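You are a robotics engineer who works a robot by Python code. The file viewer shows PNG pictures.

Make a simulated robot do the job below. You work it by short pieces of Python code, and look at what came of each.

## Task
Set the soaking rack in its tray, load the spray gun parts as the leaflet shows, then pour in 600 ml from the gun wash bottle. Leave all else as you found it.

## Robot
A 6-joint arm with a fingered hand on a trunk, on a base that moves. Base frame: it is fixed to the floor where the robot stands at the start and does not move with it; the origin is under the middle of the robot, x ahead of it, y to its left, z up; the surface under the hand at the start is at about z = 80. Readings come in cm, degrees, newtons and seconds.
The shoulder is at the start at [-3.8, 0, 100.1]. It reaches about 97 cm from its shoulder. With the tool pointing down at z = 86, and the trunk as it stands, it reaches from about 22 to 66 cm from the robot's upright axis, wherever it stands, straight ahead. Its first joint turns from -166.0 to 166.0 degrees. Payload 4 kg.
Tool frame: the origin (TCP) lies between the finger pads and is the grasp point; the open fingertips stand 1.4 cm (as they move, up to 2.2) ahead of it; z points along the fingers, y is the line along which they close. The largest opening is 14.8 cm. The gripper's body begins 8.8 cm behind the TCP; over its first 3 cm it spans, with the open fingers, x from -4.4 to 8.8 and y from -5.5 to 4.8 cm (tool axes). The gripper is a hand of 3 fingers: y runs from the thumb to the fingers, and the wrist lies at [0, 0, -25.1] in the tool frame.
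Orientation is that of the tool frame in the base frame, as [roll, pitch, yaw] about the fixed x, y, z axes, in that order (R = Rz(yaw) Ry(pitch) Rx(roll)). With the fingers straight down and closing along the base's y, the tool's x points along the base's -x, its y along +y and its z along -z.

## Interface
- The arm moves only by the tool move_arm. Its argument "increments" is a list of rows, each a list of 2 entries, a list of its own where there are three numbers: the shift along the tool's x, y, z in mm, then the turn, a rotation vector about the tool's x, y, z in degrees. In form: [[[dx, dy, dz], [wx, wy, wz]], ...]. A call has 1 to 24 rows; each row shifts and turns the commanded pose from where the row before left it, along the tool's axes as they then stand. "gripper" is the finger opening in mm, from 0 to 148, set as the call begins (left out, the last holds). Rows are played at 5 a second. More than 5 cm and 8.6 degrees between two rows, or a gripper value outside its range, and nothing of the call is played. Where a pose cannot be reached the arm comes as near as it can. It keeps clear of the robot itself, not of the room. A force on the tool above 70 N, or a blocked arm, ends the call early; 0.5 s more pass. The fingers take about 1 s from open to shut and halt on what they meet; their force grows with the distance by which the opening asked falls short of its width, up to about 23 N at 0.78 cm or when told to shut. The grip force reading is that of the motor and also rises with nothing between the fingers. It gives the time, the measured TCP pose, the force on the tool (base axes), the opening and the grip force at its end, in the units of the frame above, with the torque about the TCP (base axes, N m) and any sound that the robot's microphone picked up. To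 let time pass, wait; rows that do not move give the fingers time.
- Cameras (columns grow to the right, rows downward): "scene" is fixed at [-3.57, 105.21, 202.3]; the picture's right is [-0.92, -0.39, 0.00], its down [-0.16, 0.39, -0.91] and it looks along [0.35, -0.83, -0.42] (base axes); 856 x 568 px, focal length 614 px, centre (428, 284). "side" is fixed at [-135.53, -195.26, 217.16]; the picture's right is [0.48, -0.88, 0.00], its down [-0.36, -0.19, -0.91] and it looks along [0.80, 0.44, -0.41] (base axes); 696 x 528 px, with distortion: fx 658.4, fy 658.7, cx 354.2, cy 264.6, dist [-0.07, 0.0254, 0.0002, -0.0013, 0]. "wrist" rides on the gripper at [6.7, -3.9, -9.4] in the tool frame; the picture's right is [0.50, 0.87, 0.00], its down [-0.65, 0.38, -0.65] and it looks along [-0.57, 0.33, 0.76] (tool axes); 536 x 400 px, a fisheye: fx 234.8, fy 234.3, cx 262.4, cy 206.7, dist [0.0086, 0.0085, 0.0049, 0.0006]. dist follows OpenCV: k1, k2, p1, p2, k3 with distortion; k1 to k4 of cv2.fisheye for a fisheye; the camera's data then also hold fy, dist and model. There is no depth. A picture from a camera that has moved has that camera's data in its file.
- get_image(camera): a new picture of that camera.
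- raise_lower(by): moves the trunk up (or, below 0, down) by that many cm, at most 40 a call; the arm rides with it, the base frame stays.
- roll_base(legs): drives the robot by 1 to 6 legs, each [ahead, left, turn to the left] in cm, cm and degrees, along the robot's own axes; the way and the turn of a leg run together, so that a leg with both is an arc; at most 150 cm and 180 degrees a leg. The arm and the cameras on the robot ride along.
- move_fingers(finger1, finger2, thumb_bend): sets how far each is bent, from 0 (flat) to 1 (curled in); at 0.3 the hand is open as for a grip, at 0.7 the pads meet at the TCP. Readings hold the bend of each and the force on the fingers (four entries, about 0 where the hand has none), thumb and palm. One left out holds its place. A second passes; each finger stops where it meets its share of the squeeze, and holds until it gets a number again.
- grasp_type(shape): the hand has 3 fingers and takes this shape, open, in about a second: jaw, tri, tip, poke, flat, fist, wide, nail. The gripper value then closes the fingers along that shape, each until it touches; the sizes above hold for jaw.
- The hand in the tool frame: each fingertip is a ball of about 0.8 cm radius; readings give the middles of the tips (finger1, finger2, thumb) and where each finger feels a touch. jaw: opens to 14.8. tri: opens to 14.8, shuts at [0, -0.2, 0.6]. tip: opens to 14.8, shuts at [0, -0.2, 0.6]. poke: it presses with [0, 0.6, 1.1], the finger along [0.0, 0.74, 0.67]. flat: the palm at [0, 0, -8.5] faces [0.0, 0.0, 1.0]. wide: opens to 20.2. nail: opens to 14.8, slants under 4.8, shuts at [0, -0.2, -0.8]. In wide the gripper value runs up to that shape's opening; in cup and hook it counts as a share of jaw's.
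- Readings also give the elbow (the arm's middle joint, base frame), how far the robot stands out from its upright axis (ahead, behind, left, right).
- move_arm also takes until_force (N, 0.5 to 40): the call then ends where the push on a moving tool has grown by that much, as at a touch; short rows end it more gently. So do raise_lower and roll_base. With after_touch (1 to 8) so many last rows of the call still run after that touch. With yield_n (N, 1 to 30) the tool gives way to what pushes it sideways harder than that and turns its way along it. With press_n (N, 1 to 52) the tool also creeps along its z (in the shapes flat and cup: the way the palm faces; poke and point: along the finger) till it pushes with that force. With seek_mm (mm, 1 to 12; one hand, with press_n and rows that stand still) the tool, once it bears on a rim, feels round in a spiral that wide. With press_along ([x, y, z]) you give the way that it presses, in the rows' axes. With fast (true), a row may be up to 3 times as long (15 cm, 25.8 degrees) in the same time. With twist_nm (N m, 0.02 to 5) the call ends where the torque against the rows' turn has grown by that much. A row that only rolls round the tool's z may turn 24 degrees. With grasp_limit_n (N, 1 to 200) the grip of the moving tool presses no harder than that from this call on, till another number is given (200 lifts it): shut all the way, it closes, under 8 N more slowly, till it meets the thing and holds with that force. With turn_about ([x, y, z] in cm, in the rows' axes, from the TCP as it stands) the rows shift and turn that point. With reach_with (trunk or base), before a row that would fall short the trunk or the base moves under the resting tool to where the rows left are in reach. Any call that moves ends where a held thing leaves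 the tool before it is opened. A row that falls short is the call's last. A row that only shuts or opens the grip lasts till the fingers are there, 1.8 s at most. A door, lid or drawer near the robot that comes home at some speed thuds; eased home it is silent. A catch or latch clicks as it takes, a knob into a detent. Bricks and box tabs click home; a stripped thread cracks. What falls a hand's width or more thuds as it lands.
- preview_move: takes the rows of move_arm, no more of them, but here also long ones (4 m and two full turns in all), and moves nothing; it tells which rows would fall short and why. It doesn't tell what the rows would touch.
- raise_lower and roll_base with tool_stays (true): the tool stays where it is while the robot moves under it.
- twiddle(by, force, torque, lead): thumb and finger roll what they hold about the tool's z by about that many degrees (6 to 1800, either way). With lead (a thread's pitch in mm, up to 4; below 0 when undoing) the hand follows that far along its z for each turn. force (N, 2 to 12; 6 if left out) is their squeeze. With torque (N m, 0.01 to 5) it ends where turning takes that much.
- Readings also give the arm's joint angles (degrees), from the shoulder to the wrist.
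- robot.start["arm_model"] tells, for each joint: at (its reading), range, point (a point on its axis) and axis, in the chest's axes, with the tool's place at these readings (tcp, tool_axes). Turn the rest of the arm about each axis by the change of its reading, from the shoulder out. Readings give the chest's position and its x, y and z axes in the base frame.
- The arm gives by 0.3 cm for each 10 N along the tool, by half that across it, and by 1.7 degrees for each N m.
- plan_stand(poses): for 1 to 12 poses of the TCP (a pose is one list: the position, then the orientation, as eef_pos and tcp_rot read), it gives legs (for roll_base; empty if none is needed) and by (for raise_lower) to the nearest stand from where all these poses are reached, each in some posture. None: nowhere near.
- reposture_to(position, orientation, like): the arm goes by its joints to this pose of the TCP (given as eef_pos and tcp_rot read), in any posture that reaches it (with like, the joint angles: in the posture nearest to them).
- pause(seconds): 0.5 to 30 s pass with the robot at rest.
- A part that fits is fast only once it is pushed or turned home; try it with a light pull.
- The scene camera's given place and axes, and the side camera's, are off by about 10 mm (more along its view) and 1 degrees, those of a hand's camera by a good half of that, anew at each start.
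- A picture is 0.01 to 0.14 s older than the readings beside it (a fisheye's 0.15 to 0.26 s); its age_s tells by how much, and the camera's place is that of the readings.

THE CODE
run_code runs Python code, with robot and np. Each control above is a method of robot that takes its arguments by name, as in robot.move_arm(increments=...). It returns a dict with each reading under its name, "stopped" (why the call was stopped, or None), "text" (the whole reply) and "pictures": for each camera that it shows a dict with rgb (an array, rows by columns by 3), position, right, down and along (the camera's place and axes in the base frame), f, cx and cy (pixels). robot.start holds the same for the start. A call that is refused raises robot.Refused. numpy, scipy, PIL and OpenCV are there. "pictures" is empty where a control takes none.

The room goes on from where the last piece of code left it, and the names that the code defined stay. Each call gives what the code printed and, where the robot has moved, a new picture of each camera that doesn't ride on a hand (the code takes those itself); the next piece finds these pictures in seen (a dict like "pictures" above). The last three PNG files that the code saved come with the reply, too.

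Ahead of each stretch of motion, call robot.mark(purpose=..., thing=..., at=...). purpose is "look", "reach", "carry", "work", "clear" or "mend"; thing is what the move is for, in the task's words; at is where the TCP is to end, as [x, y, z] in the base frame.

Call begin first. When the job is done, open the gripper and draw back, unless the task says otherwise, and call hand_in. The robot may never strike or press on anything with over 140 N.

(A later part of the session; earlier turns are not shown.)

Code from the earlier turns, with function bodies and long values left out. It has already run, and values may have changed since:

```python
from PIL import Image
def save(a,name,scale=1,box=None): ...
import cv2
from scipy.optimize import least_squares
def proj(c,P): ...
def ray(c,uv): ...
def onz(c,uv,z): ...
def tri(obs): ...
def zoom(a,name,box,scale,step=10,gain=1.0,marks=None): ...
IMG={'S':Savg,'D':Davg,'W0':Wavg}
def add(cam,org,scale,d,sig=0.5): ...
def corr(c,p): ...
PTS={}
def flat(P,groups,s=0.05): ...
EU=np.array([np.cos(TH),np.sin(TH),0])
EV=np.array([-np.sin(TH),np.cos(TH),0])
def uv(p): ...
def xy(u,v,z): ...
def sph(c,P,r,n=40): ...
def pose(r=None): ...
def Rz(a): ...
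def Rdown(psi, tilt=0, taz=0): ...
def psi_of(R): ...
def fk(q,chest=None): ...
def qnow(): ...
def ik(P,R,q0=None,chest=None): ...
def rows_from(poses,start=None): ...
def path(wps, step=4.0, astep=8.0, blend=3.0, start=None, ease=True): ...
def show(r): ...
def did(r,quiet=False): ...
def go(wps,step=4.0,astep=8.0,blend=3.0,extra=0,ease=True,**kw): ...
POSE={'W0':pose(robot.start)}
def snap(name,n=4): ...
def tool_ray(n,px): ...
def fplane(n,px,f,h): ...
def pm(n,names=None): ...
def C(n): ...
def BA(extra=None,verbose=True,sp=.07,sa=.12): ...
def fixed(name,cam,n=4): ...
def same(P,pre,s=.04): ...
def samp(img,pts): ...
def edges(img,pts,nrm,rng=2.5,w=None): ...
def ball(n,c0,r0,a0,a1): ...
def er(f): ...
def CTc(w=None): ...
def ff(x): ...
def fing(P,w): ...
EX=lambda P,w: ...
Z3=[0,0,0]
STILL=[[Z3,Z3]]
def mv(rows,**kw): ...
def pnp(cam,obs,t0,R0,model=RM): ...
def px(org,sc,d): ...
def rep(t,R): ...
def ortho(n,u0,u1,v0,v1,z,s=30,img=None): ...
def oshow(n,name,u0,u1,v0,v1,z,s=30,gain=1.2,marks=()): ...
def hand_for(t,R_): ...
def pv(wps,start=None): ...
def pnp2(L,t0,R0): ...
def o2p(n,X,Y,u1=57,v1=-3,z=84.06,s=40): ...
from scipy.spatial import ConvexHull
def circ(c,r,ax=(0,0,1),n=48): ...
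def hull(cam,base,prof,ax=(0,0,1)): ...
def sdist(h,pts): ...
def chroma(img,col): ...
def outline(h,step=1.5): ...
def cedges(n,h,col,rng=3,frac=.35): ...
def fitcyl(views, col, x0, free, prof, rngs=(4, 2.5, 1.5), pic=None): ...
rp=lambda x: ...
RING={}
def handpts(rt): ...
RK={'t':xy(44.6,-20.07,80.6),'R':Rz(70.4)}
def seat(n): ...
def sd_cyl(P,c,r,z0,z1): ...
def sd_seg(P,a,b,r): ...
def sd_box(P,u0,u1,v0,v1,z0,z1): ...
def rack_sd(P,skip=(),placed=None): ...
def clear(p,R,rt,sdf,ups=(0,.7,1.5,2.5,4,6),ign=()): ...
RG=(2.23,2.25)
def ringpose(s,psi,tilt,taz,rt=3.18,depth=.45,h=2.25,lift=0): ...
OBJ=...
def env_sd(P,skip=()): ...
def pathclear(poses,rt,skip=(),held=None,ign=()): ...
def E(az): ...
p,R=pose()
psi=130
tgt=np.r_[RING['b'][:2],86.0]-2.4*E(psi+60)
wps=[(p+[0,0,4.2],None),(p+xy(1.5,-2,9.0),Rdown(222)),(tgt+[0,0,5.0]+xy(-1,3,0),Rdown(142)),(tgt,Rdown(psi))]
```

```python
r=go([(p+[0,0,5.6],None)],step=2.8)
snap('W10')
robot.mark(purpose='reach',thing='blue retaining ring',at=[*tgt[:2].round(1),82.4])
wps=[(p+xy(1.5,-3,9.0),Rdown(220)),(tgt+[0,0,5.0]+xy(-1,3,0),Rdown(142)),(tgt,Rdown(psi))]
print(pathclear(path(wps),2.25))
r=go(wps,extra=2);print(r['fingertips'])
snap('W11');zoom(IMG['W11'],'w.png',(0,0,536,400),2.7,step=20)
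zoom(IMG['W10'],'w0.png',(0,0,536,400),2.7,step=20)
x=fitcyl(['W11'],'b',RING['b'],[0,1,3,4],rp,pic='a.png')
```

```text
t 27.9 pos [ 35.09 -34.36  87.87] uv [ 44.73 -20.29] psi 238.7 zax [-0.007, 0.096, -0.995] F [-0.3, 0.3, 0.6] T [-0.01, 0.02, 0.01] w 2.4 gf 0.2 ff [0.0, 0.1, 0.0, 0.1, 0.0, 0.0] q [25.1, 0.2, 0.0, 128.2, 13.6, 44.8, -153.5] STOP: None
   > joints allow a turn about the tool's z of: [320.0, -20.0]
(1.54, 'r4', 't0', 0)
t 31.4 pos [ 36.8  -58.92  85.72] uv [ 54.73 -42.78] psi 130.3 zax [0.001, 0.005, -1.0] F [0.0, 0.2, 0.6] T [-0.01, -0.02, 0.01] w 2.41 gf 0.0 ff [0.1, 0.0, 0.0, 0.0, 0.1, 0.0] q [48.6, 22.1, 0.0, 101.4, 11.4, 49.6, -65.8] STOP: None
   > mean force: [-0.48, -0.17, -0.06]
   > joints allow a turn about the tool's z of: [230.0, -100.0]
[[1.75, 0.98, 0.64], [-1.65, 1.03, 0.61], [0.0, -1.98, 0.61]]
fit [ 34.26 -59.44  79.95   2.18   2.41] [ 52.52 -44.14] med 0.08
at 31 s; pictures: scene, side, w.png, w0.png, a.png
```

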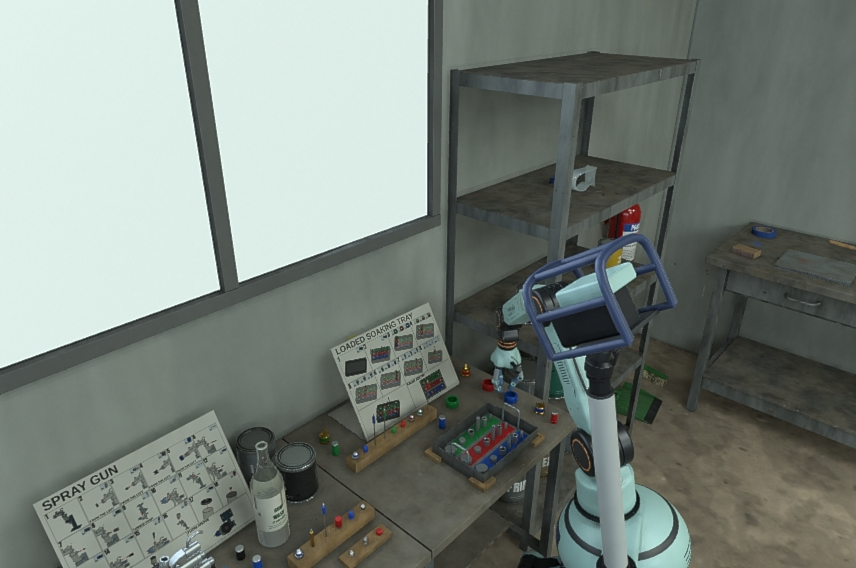

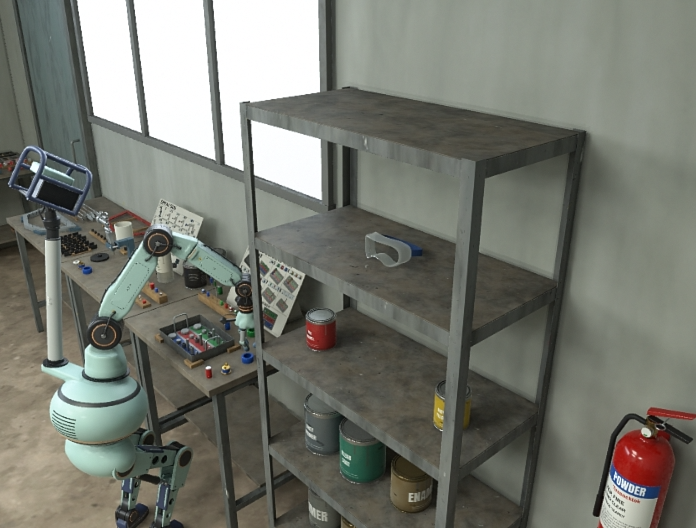

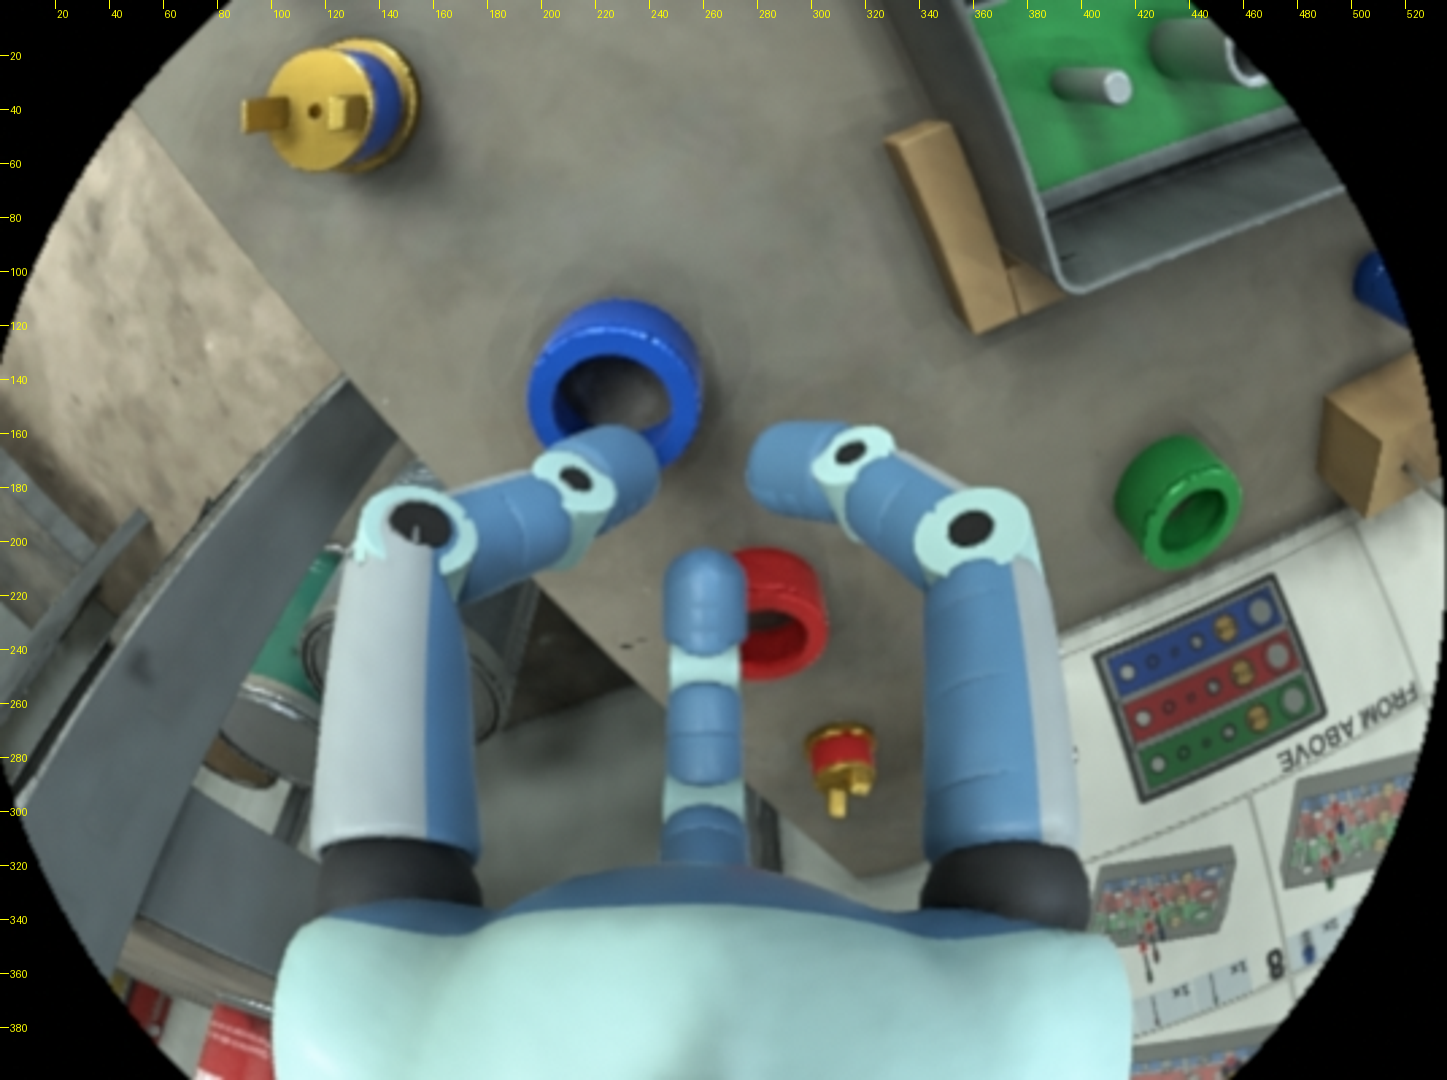

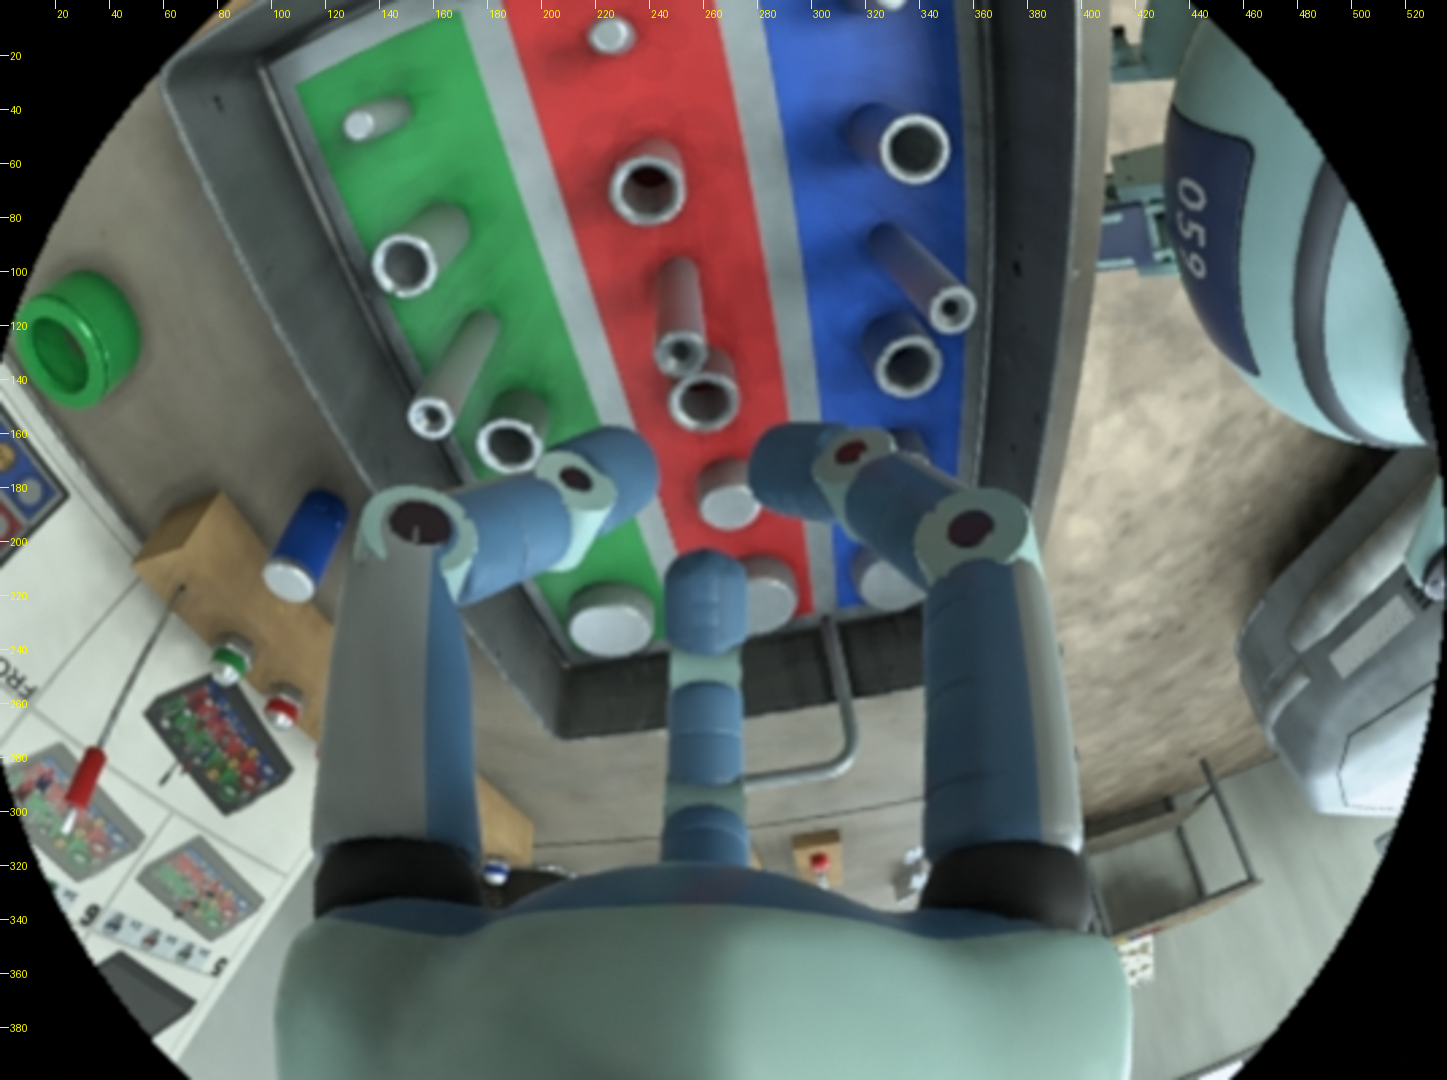

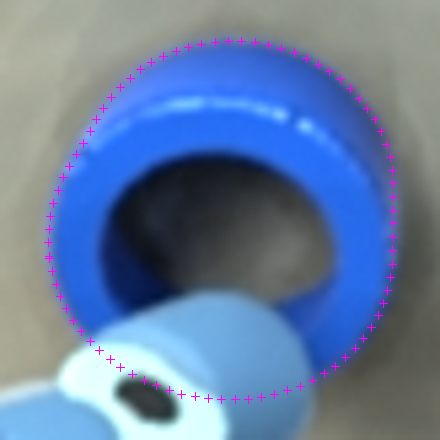

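```python
LB=xy(70.74,-39.41,80.2);LA=xy(71.8,2.44,80.2);lx=(LB-LA)/np.linalg.norm(LB-LA);hz=np.cross([0,0,1],lx);ly=hz*np.sin(np.radians(30))+np.array([0,0,np.cos(np.radians(30))])
def leaf(n,x0,x1,y0,y1,s=50):
    X,Y=np.meshgrid(np.arange(x0,x1,1/s),np.arange(y1,y0,-1/s));P=LA+X[...,None]*lx+Y[...,None]*ly
    q=proj(C(n),P.reshape(-1,3)).reshape(*X.shape,2).astype(np.float32)
    return np.clip(cv2.remap(IMG[n].astype(np.float32),q[...,0],q[...,1],cv2.INTER_CUBIC),0,255).astype(np.uint8)
Image.fromarray(leaf('W11',20,43,-1,22,60)).save('a.png')
Image.fromarray(leaf('W7',0,26,0,28,50)).save('b.png')
zoom(IMG['W11'],'c.png',(80,0,180,75),12)
```

```text
at 31 s; pictures: a.png, b.png, c.png
```

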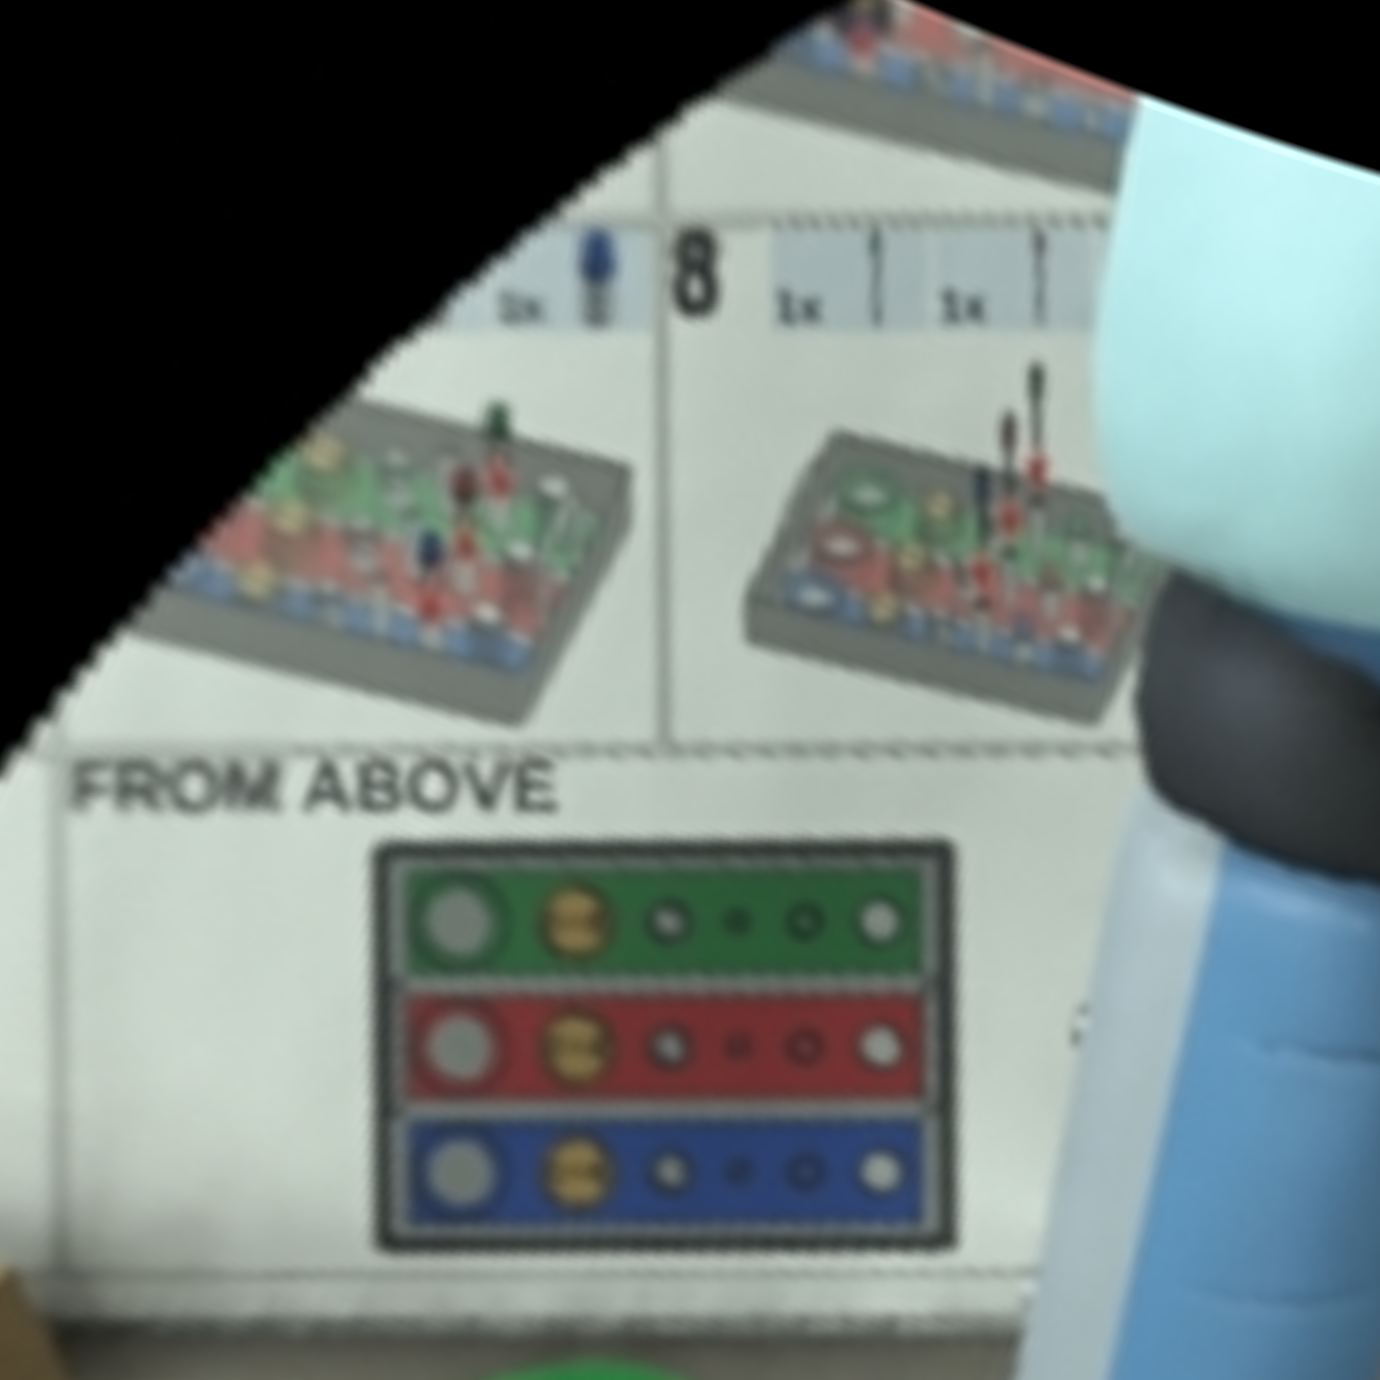

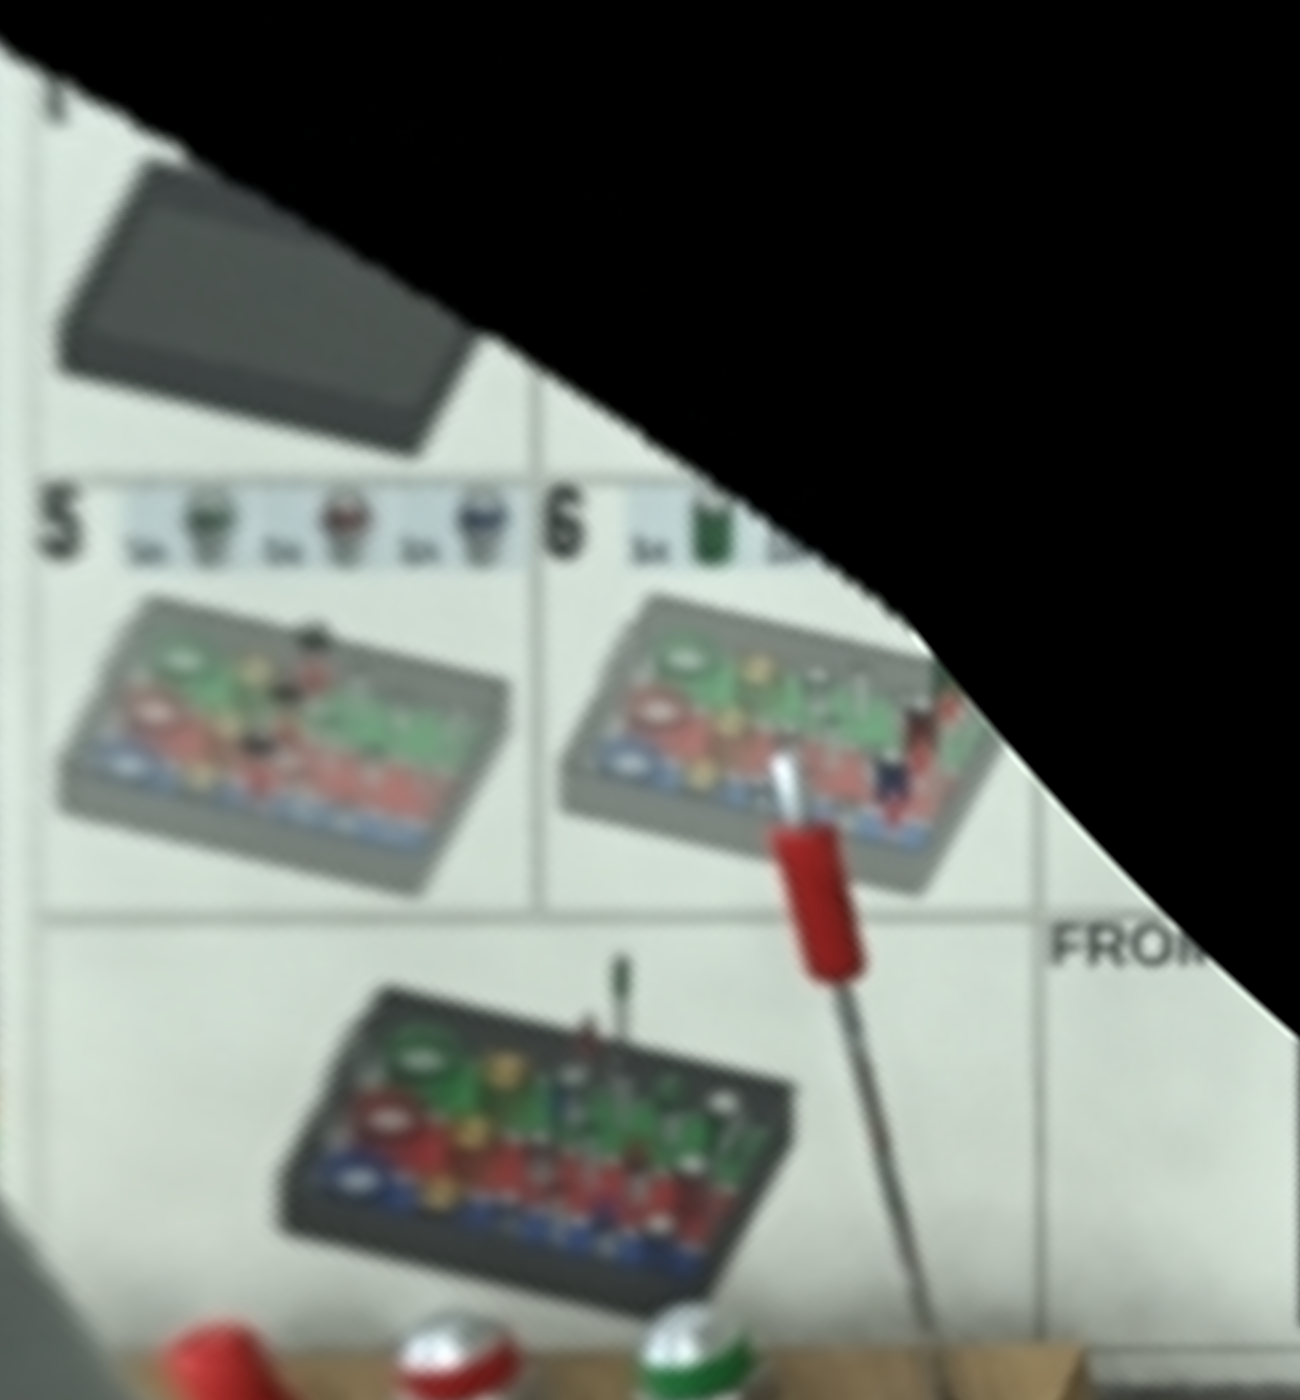

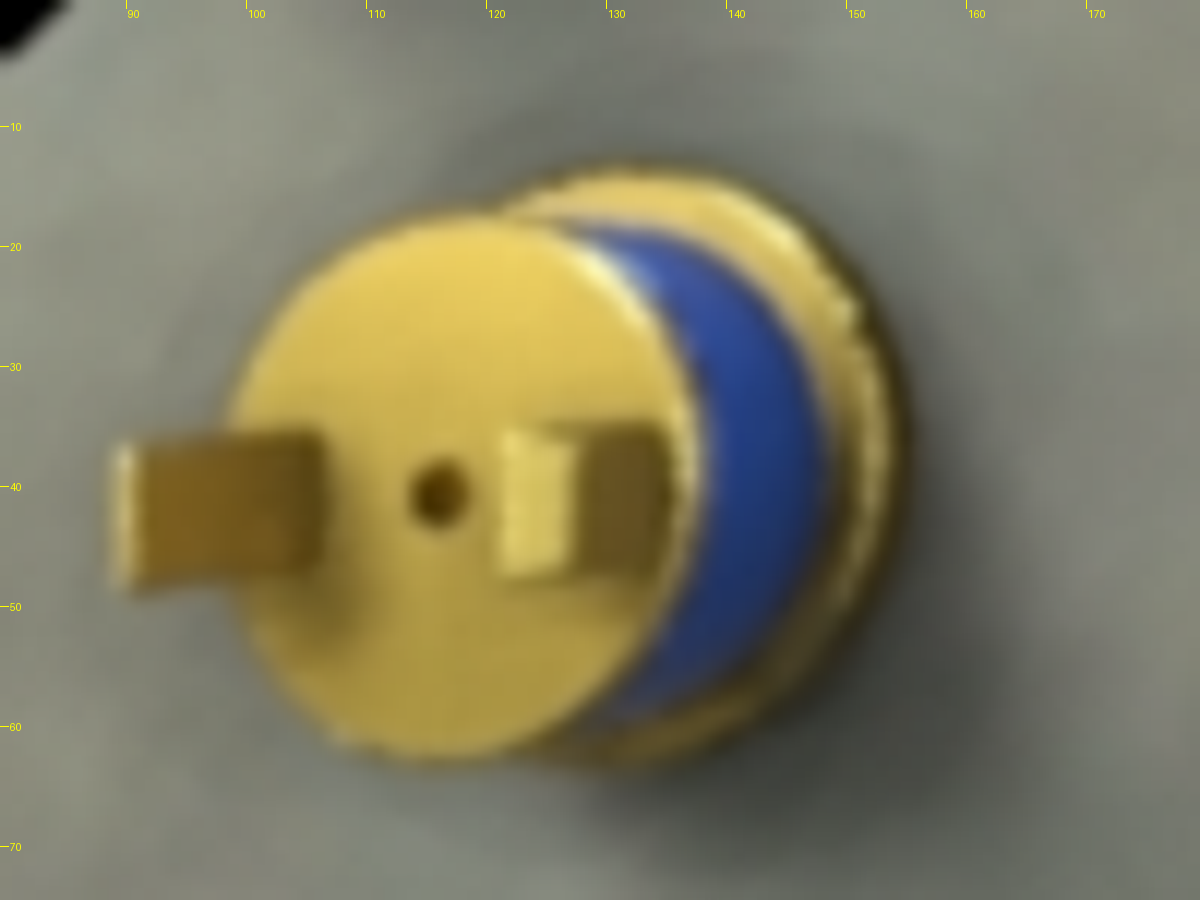

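```python
def intool(n,P): p,R=POSE[n];return R.T@(np.array(P)-p)
def camtool(n,P):
    # place in the tool frame by the camera alone (free of the noise in the readings)
    c=C(n);M=np.array([c['right'],c['down'],c['along']]);k=CTc();return k['position']+np.array([k['right'],k['down'],k['along']]).T@(M@(np.array(P)-c['position']))
top=np.r_[x[:2],x[2]+x[4]];a=camtool('W11',top);print(a,intool('W11',top))
d=a-np.array([0,-2.4,0.2])
r=mv([[[10*d[0],10*d[1],10*(d[2]-2.0)],Z3],[[0,0,12],Z3],[[0,0,8],Z3]],until_force=4)
if not r['stopped']:
    r=mv(STILL*5,gripper=0,grasp_limit_n=12);print(r['fingertips'])
snap('W12');zoom(IMG['W12'],'w.png',(130,80,400,290),5.3,step=20)
```

```text
[-0.07 -2.67  3.24] [-0.08 -2.6   3.36]
t 33.1 pos [ 36.46 -58.88  82.78] uv [ 54.4  -42.86] psi 130.4 zax [-0.0, 0.002, -1.0] F [-0.2, 0.7, -0.2] T [-0.01, 0.0, -0.01] w 2.41 gf 0.1 ff [0.1, 0.0, 0.1, 0.0, 0.0, 0.1] q [48.3, 24.6, 0.0, 103.0, 12.0, 45.5, -66.7] STOP: None
   > joints allow a turn about the tool's z of: [240.0, -100.0]
t 34.9 pos [ 36.6  -58.97  82.84] uv [ 54.56 -42.9 ] psi 130.4 zax [-0.0, 0.002, -1.0] F [0.8, -0.5, 1.2] T [-0.02, 0.0, 0.0] w 0.6 gf 12.0 ff [8.5, 7.4, 0.0, 0.1, 12.8, 0.0] q [48.3, 24.5, 0.0, 102.9, 12.1, 45.6, -66.7] STOP: None
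   > mean force: [0.24, 0.04, 0.3]
   > touch: [[0.16, 0.11, 0.79], [-0.39, 0.16, 0.83], [-0.07, -0.45, 0.63]]
   > joints allow a turn about the tool's z of: [240.0, -100.0]
[[0.36, 0.52, 0.38], [-0.53, 0.58, 0.33], [0.01, -1.0, 0.61]]
at 35 s; pictures: scene, side, w.png
```

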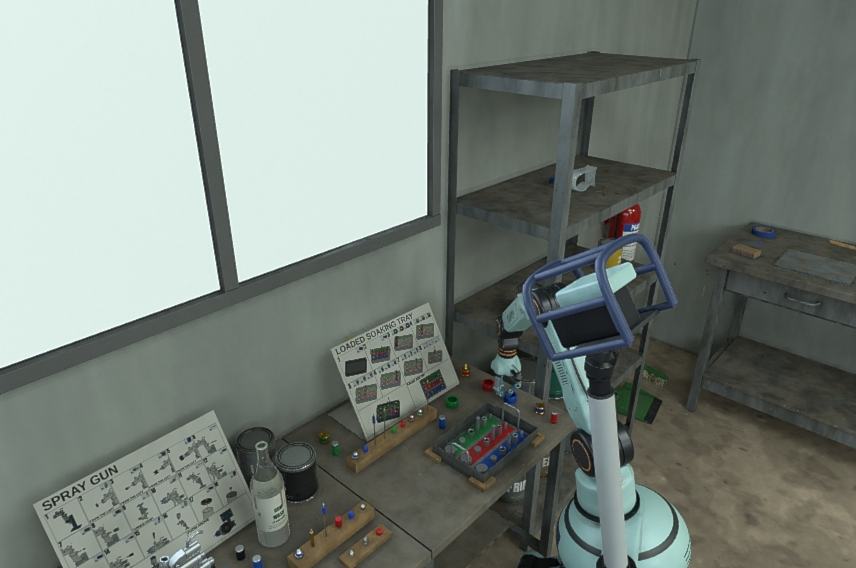

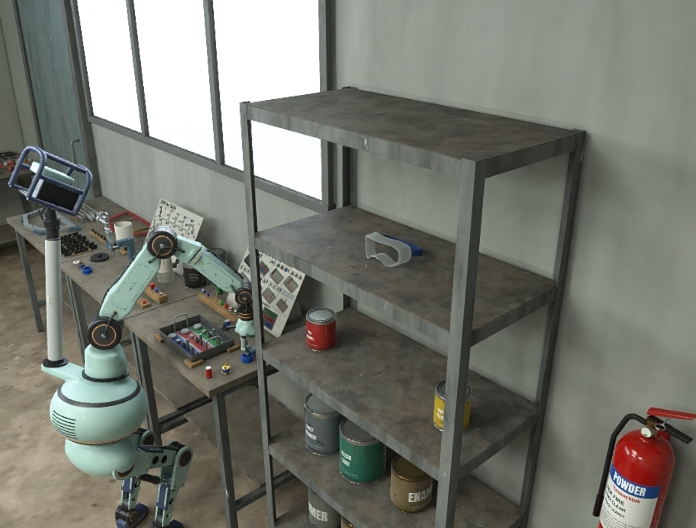

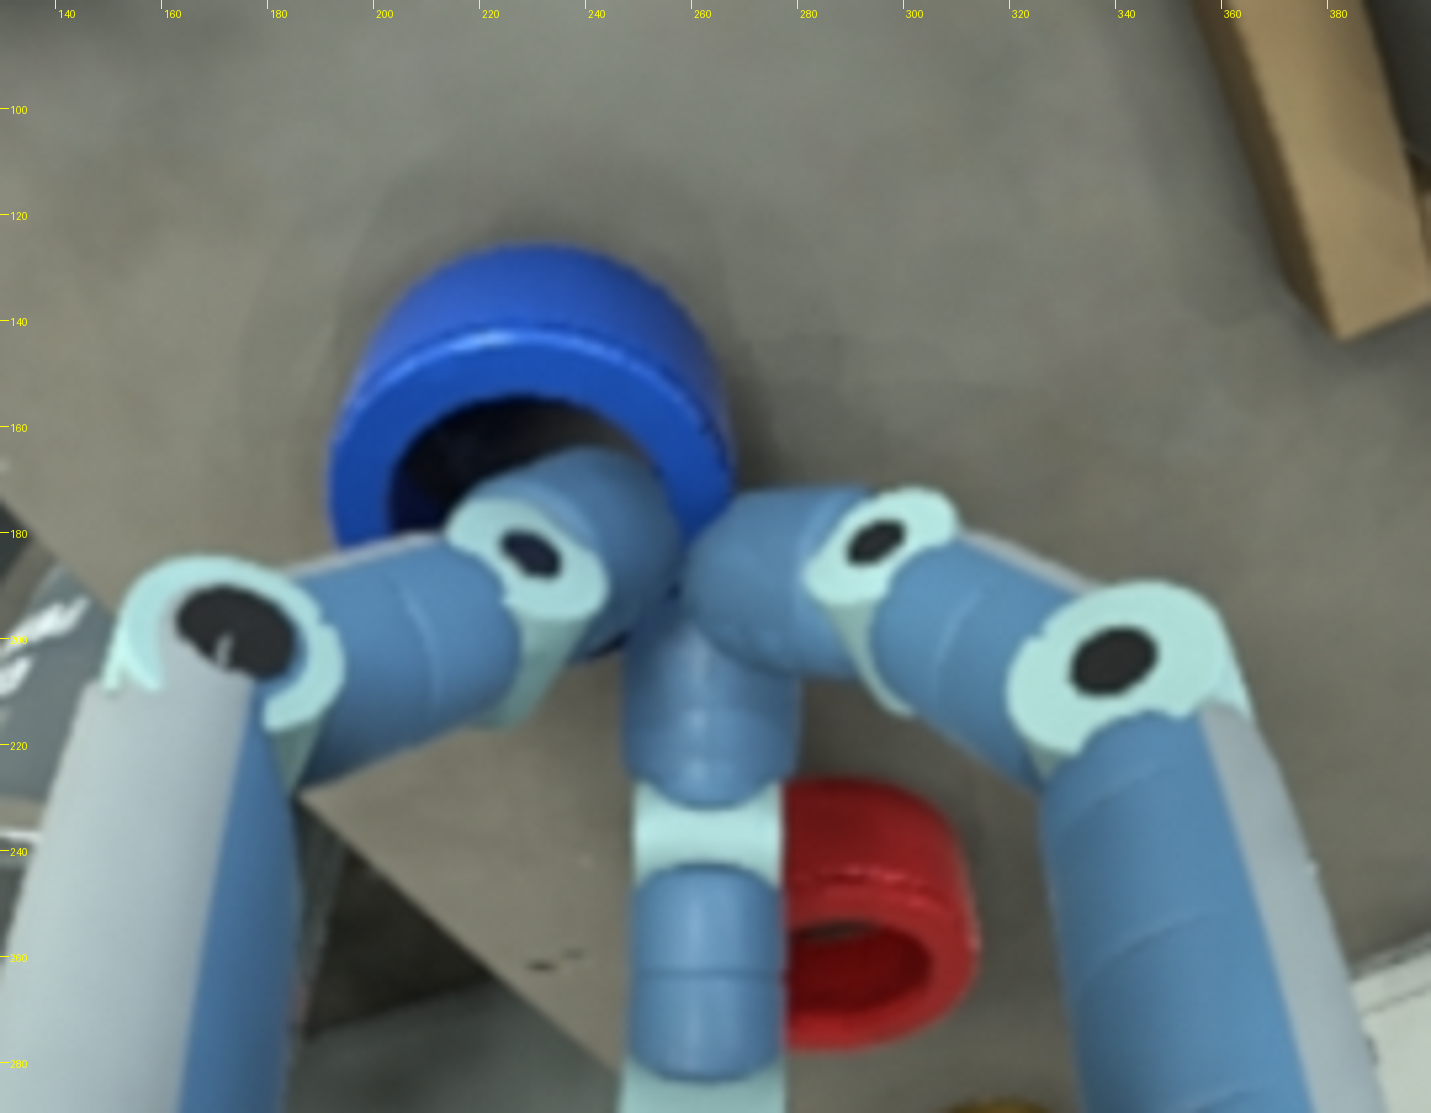

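```python
def toolcam(): return CTc()
def circ_edges(img,cam,c,r,ax,w,rng,arc=None,mask=None):
    P=proj(cam,circ(c,r,ax,90));T=np.roll(P,-1,0)-np.roll(P,1,0);N=np.stack([T[:,1],-T[:,0]],1);N/=np.linalg.norm(N,axis=1)[:,None]
    if ((P-P.mean(0))*N).sum()<0:N=-N
    E_,g=edges(img,P,N,rng,w);ok=g>.35*np.percentile(g,80)
    if mask is not None: ok&=mask(E_)
    return E_[ok]
def cdist(cam,c,r,ax,pts):
    return sdist(ConvexHull(proj(cam,circ(c,r,ax,90))),pts)
def fingermask(rt,grow=.12):
    H,rad,lab=handpts(rt);k=CTc();ok=np.array([l[0] in '12t' and l!='t9' and len(l)==2 for l in lab]);H,rad=H[ok],rad[ok]
    D=H-k['position'];L=np.linalg.norm(D,axis=1);D/=L[:,None];a=np.arcsin((rad+grow)/L)
    def m(pts):
        if len(pts)==0:return np.zeros(0,bool)
        Rr=np.array([ray(k,q) for q in pts]);return (np.arccos(np.clip(Rr@D.T,-1,1))>a).all(1)
    return m
def axv(a,b): v=np.array([np.tan(np.radians(a)),np.tan(np.radians(b)),-1.]);return v/np.linalg.norm(v)
def fitring(n,col,x0,free,rt,pic=None,rngs=(5,3,2,1.5),prior=None):
    # x: top centre in the tool frame (3), tilt (2), R, H, inner r
    k=CTc();x=np.array(x0,float);free=list(free);img=IMG[n];mask=fingermask(rt)
    def parts(x):
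        ax=axv(x[3],x[4]);return ax,hull(k,x[:3]-ax*x[6],[(x[5]-.1,0),(x[5],.1),(x[5],x[6]-.15),(x[5]-.15,x[6])],ax)
    for rng in rngs:
        ax,h=parts(x);E1=cedges(n,h,col,rng);E1=E1[mask(E1)]
        E2=circ_edges(img,k,x[:3],x[7],ax,[1,1,1],rng,mask=mask)
        def f(y):
            xx=x.copy();xx[free]=y;ax,h=parts(xx);return np.r_[sdist(h,E1),cdist(k,xx[:3],xx[7],ax,E2),prior(xx) if prior else []]
        s=least_squares(f,x[free],loss='cauchy',f_scale=.4,x_scale=np.array([.1,.1,.1,1,1,.1,.1,.1])[free]);x[free]=s.x
    sd=np.sqrt(np.diag(np.linalg.pinv(s.jac.T@s.jac)))*.5
    print(n,'ring',x,'med',np.median(np.abs(s.fun)).round(2),'sd',sd)
    if pic:
        ax,h=parts(x);P=np.r_[outline(h,3)[0],proj(k,circ(x[:3],x[7],ax,40))];c=P.mean(0).astype(int)
        zoom(img,pic,(c[0]-60,c[1]-60,c[0]+60,c[1]+60),8,marks=P,gain=1.3)
    return x
xr=fitring('W11','b',[*a,0,0,2.18,2.41,1.47],[0,1,5,6,7],2.25,'a.png')
xr2=fitring('W12','b',[0,-2.1,.3,0,0,*xr[5:]],[0,1,2,3,4],[.9,.9,1.25],'b.png')
xr2=fitring('W12','b',[0,-2.1,.3,0,0,*xr[5:]],[0,1,2],[.9,.9,1.25])
```

```text
W11 ring [-0.04 -2.68  3.24  0.    0.    2.17  2.28  1.47] med 0.09 sd [0.01 0.01 0.01 0.04 0.01]
W12 ring [ 0.23 -2.19  0.09  0.53  2.87  2.17  2.28  1.47] med 0.09 sd [0.03 0.01 0.05 0.37 0.26]
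W12 ring [ 0.16 -2.24  0.24  0.    0.    2.17  2.28  1.47] med 0.23 sd [0.02 0.01 0.05]
at 35 s; pictures: a.png, b.png
```

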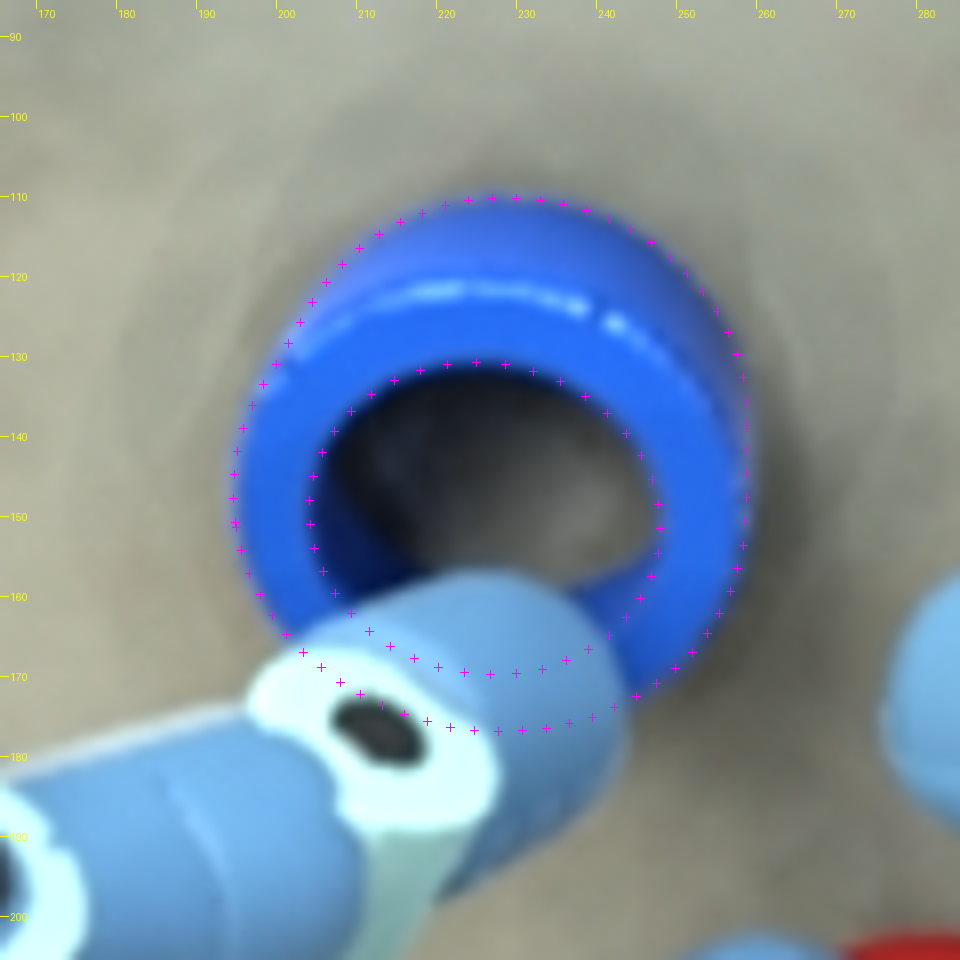

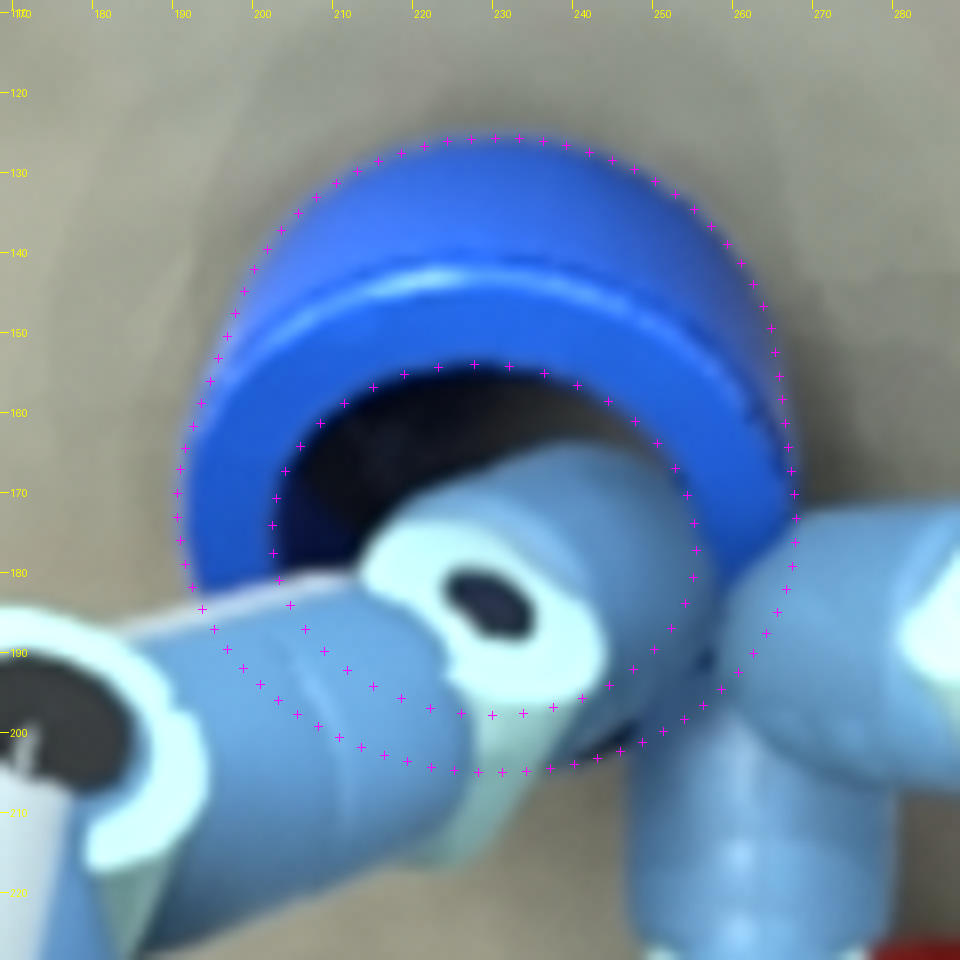

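```python
robot.mark(purpose='carry',thing='blue retaining ring',at=[*(seat('b1')-2.2*E(85))[:2].round(1),83.2])
p,R=pose()
r=go([(p+[0,0,4.0],None)],step=1.6,extra=2);print(r['fingertips'])
snap('W13');xr2=fitring('W13','b',xr2,[0,1,2,3,4],[.9,.9,1.25],'b.png')
```

```text
t 36.2 pos [ 36.61 -59.01  86.84] uv [ 54.58 -42.93] psi 130.4 zax [-0.0, 0.002, -1.0] F [-0.8, -0.6, -0.8] T [0.0, -0.03, 0.01] w 0.42 gf 12.7 ff [9.5, 9.0, 0.0, 0.0, 20.6, 0.1] q [49.1, 21.1, 0.0, 101.0, 11.2, 50.9, -66.0] STOP: None
   > mean force: [-0.35, -0.07, -0.2]
   > touch: [[0.21, 0.22, 0.77], [-0.32, 0.21, 0.7], [-0.01, -0.21, 0.77]]
   > joints allow a turn about the tool's z of: [230.0, -100.0]
[[0.36, 0.52, 0.38], [-0.53, 0.58, 0.33], [-0.05, -0.47, 0.25]]
W13 ring [ 0.74 -2.18 -1.31 11.41 12.57  2.17  2.28  1.47] med 0.43 sd [0.04 0.02 0.11 0.58 0.76]
at 36 s; pictures: scene, side, b.png
```

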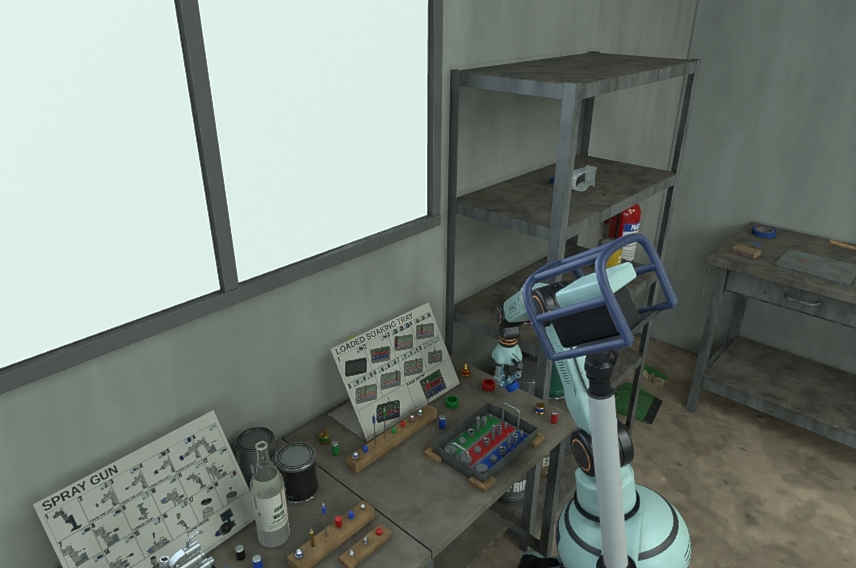

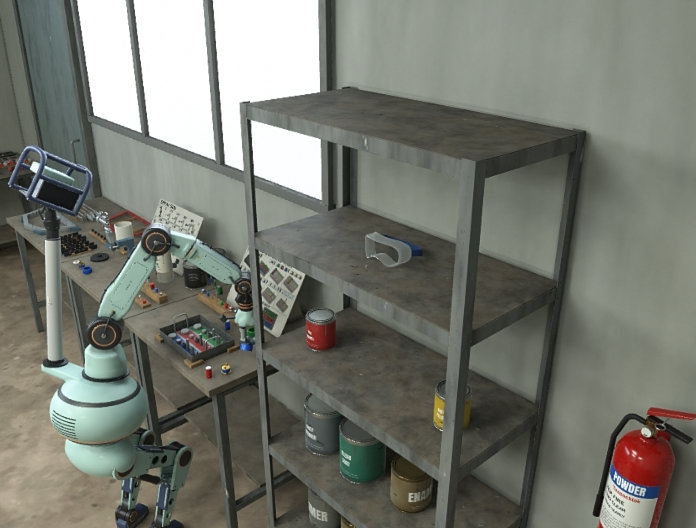

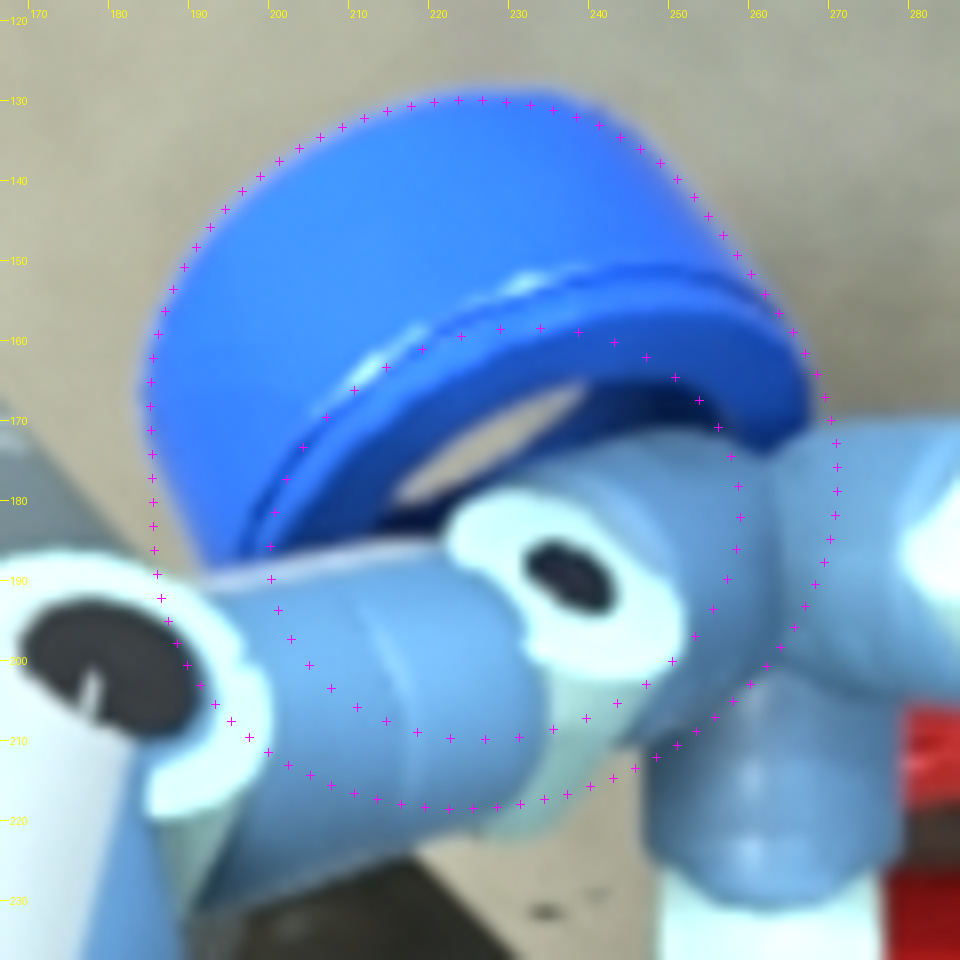

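```python
x3=fitring('W13','b',[0.2,-1.6,-0.6,3,30,*xr[5:]],[0,1,2,3,4],[.9,.9,.8],'b.png',rngs=(6,5,3,2,1.5))
ax=axv(x3[3],x3[4]);B=circ(x3[:3]-ax*x3[6],x3[5],ax);print('lowest in tool',B[B[:,2].argmax()],'bottom centre',x3[:3]-ax*x3[6])
fixed('D4','side');zoom(IMG['D4'],'d.png',(225,315,265,365),20,gain=1.3)
fixed('S4','scene');zoom(IMG['S4'],'s.png',(485,355,535,405),20,gain=1.6)
```

```text
W13 ring [ 0.21 -1.76 -0.32 -0.62 34.7   2.17  2.28  1.47] med 0.1 sd [0.03 0.01 0.07 0.7  0.94]
lowest in tool [ 0.13 -1.28  2.78] bottom centre [ 0.23 -3.06  1.55]
at 36 s; pictures: b.png, d.png, s.png
```

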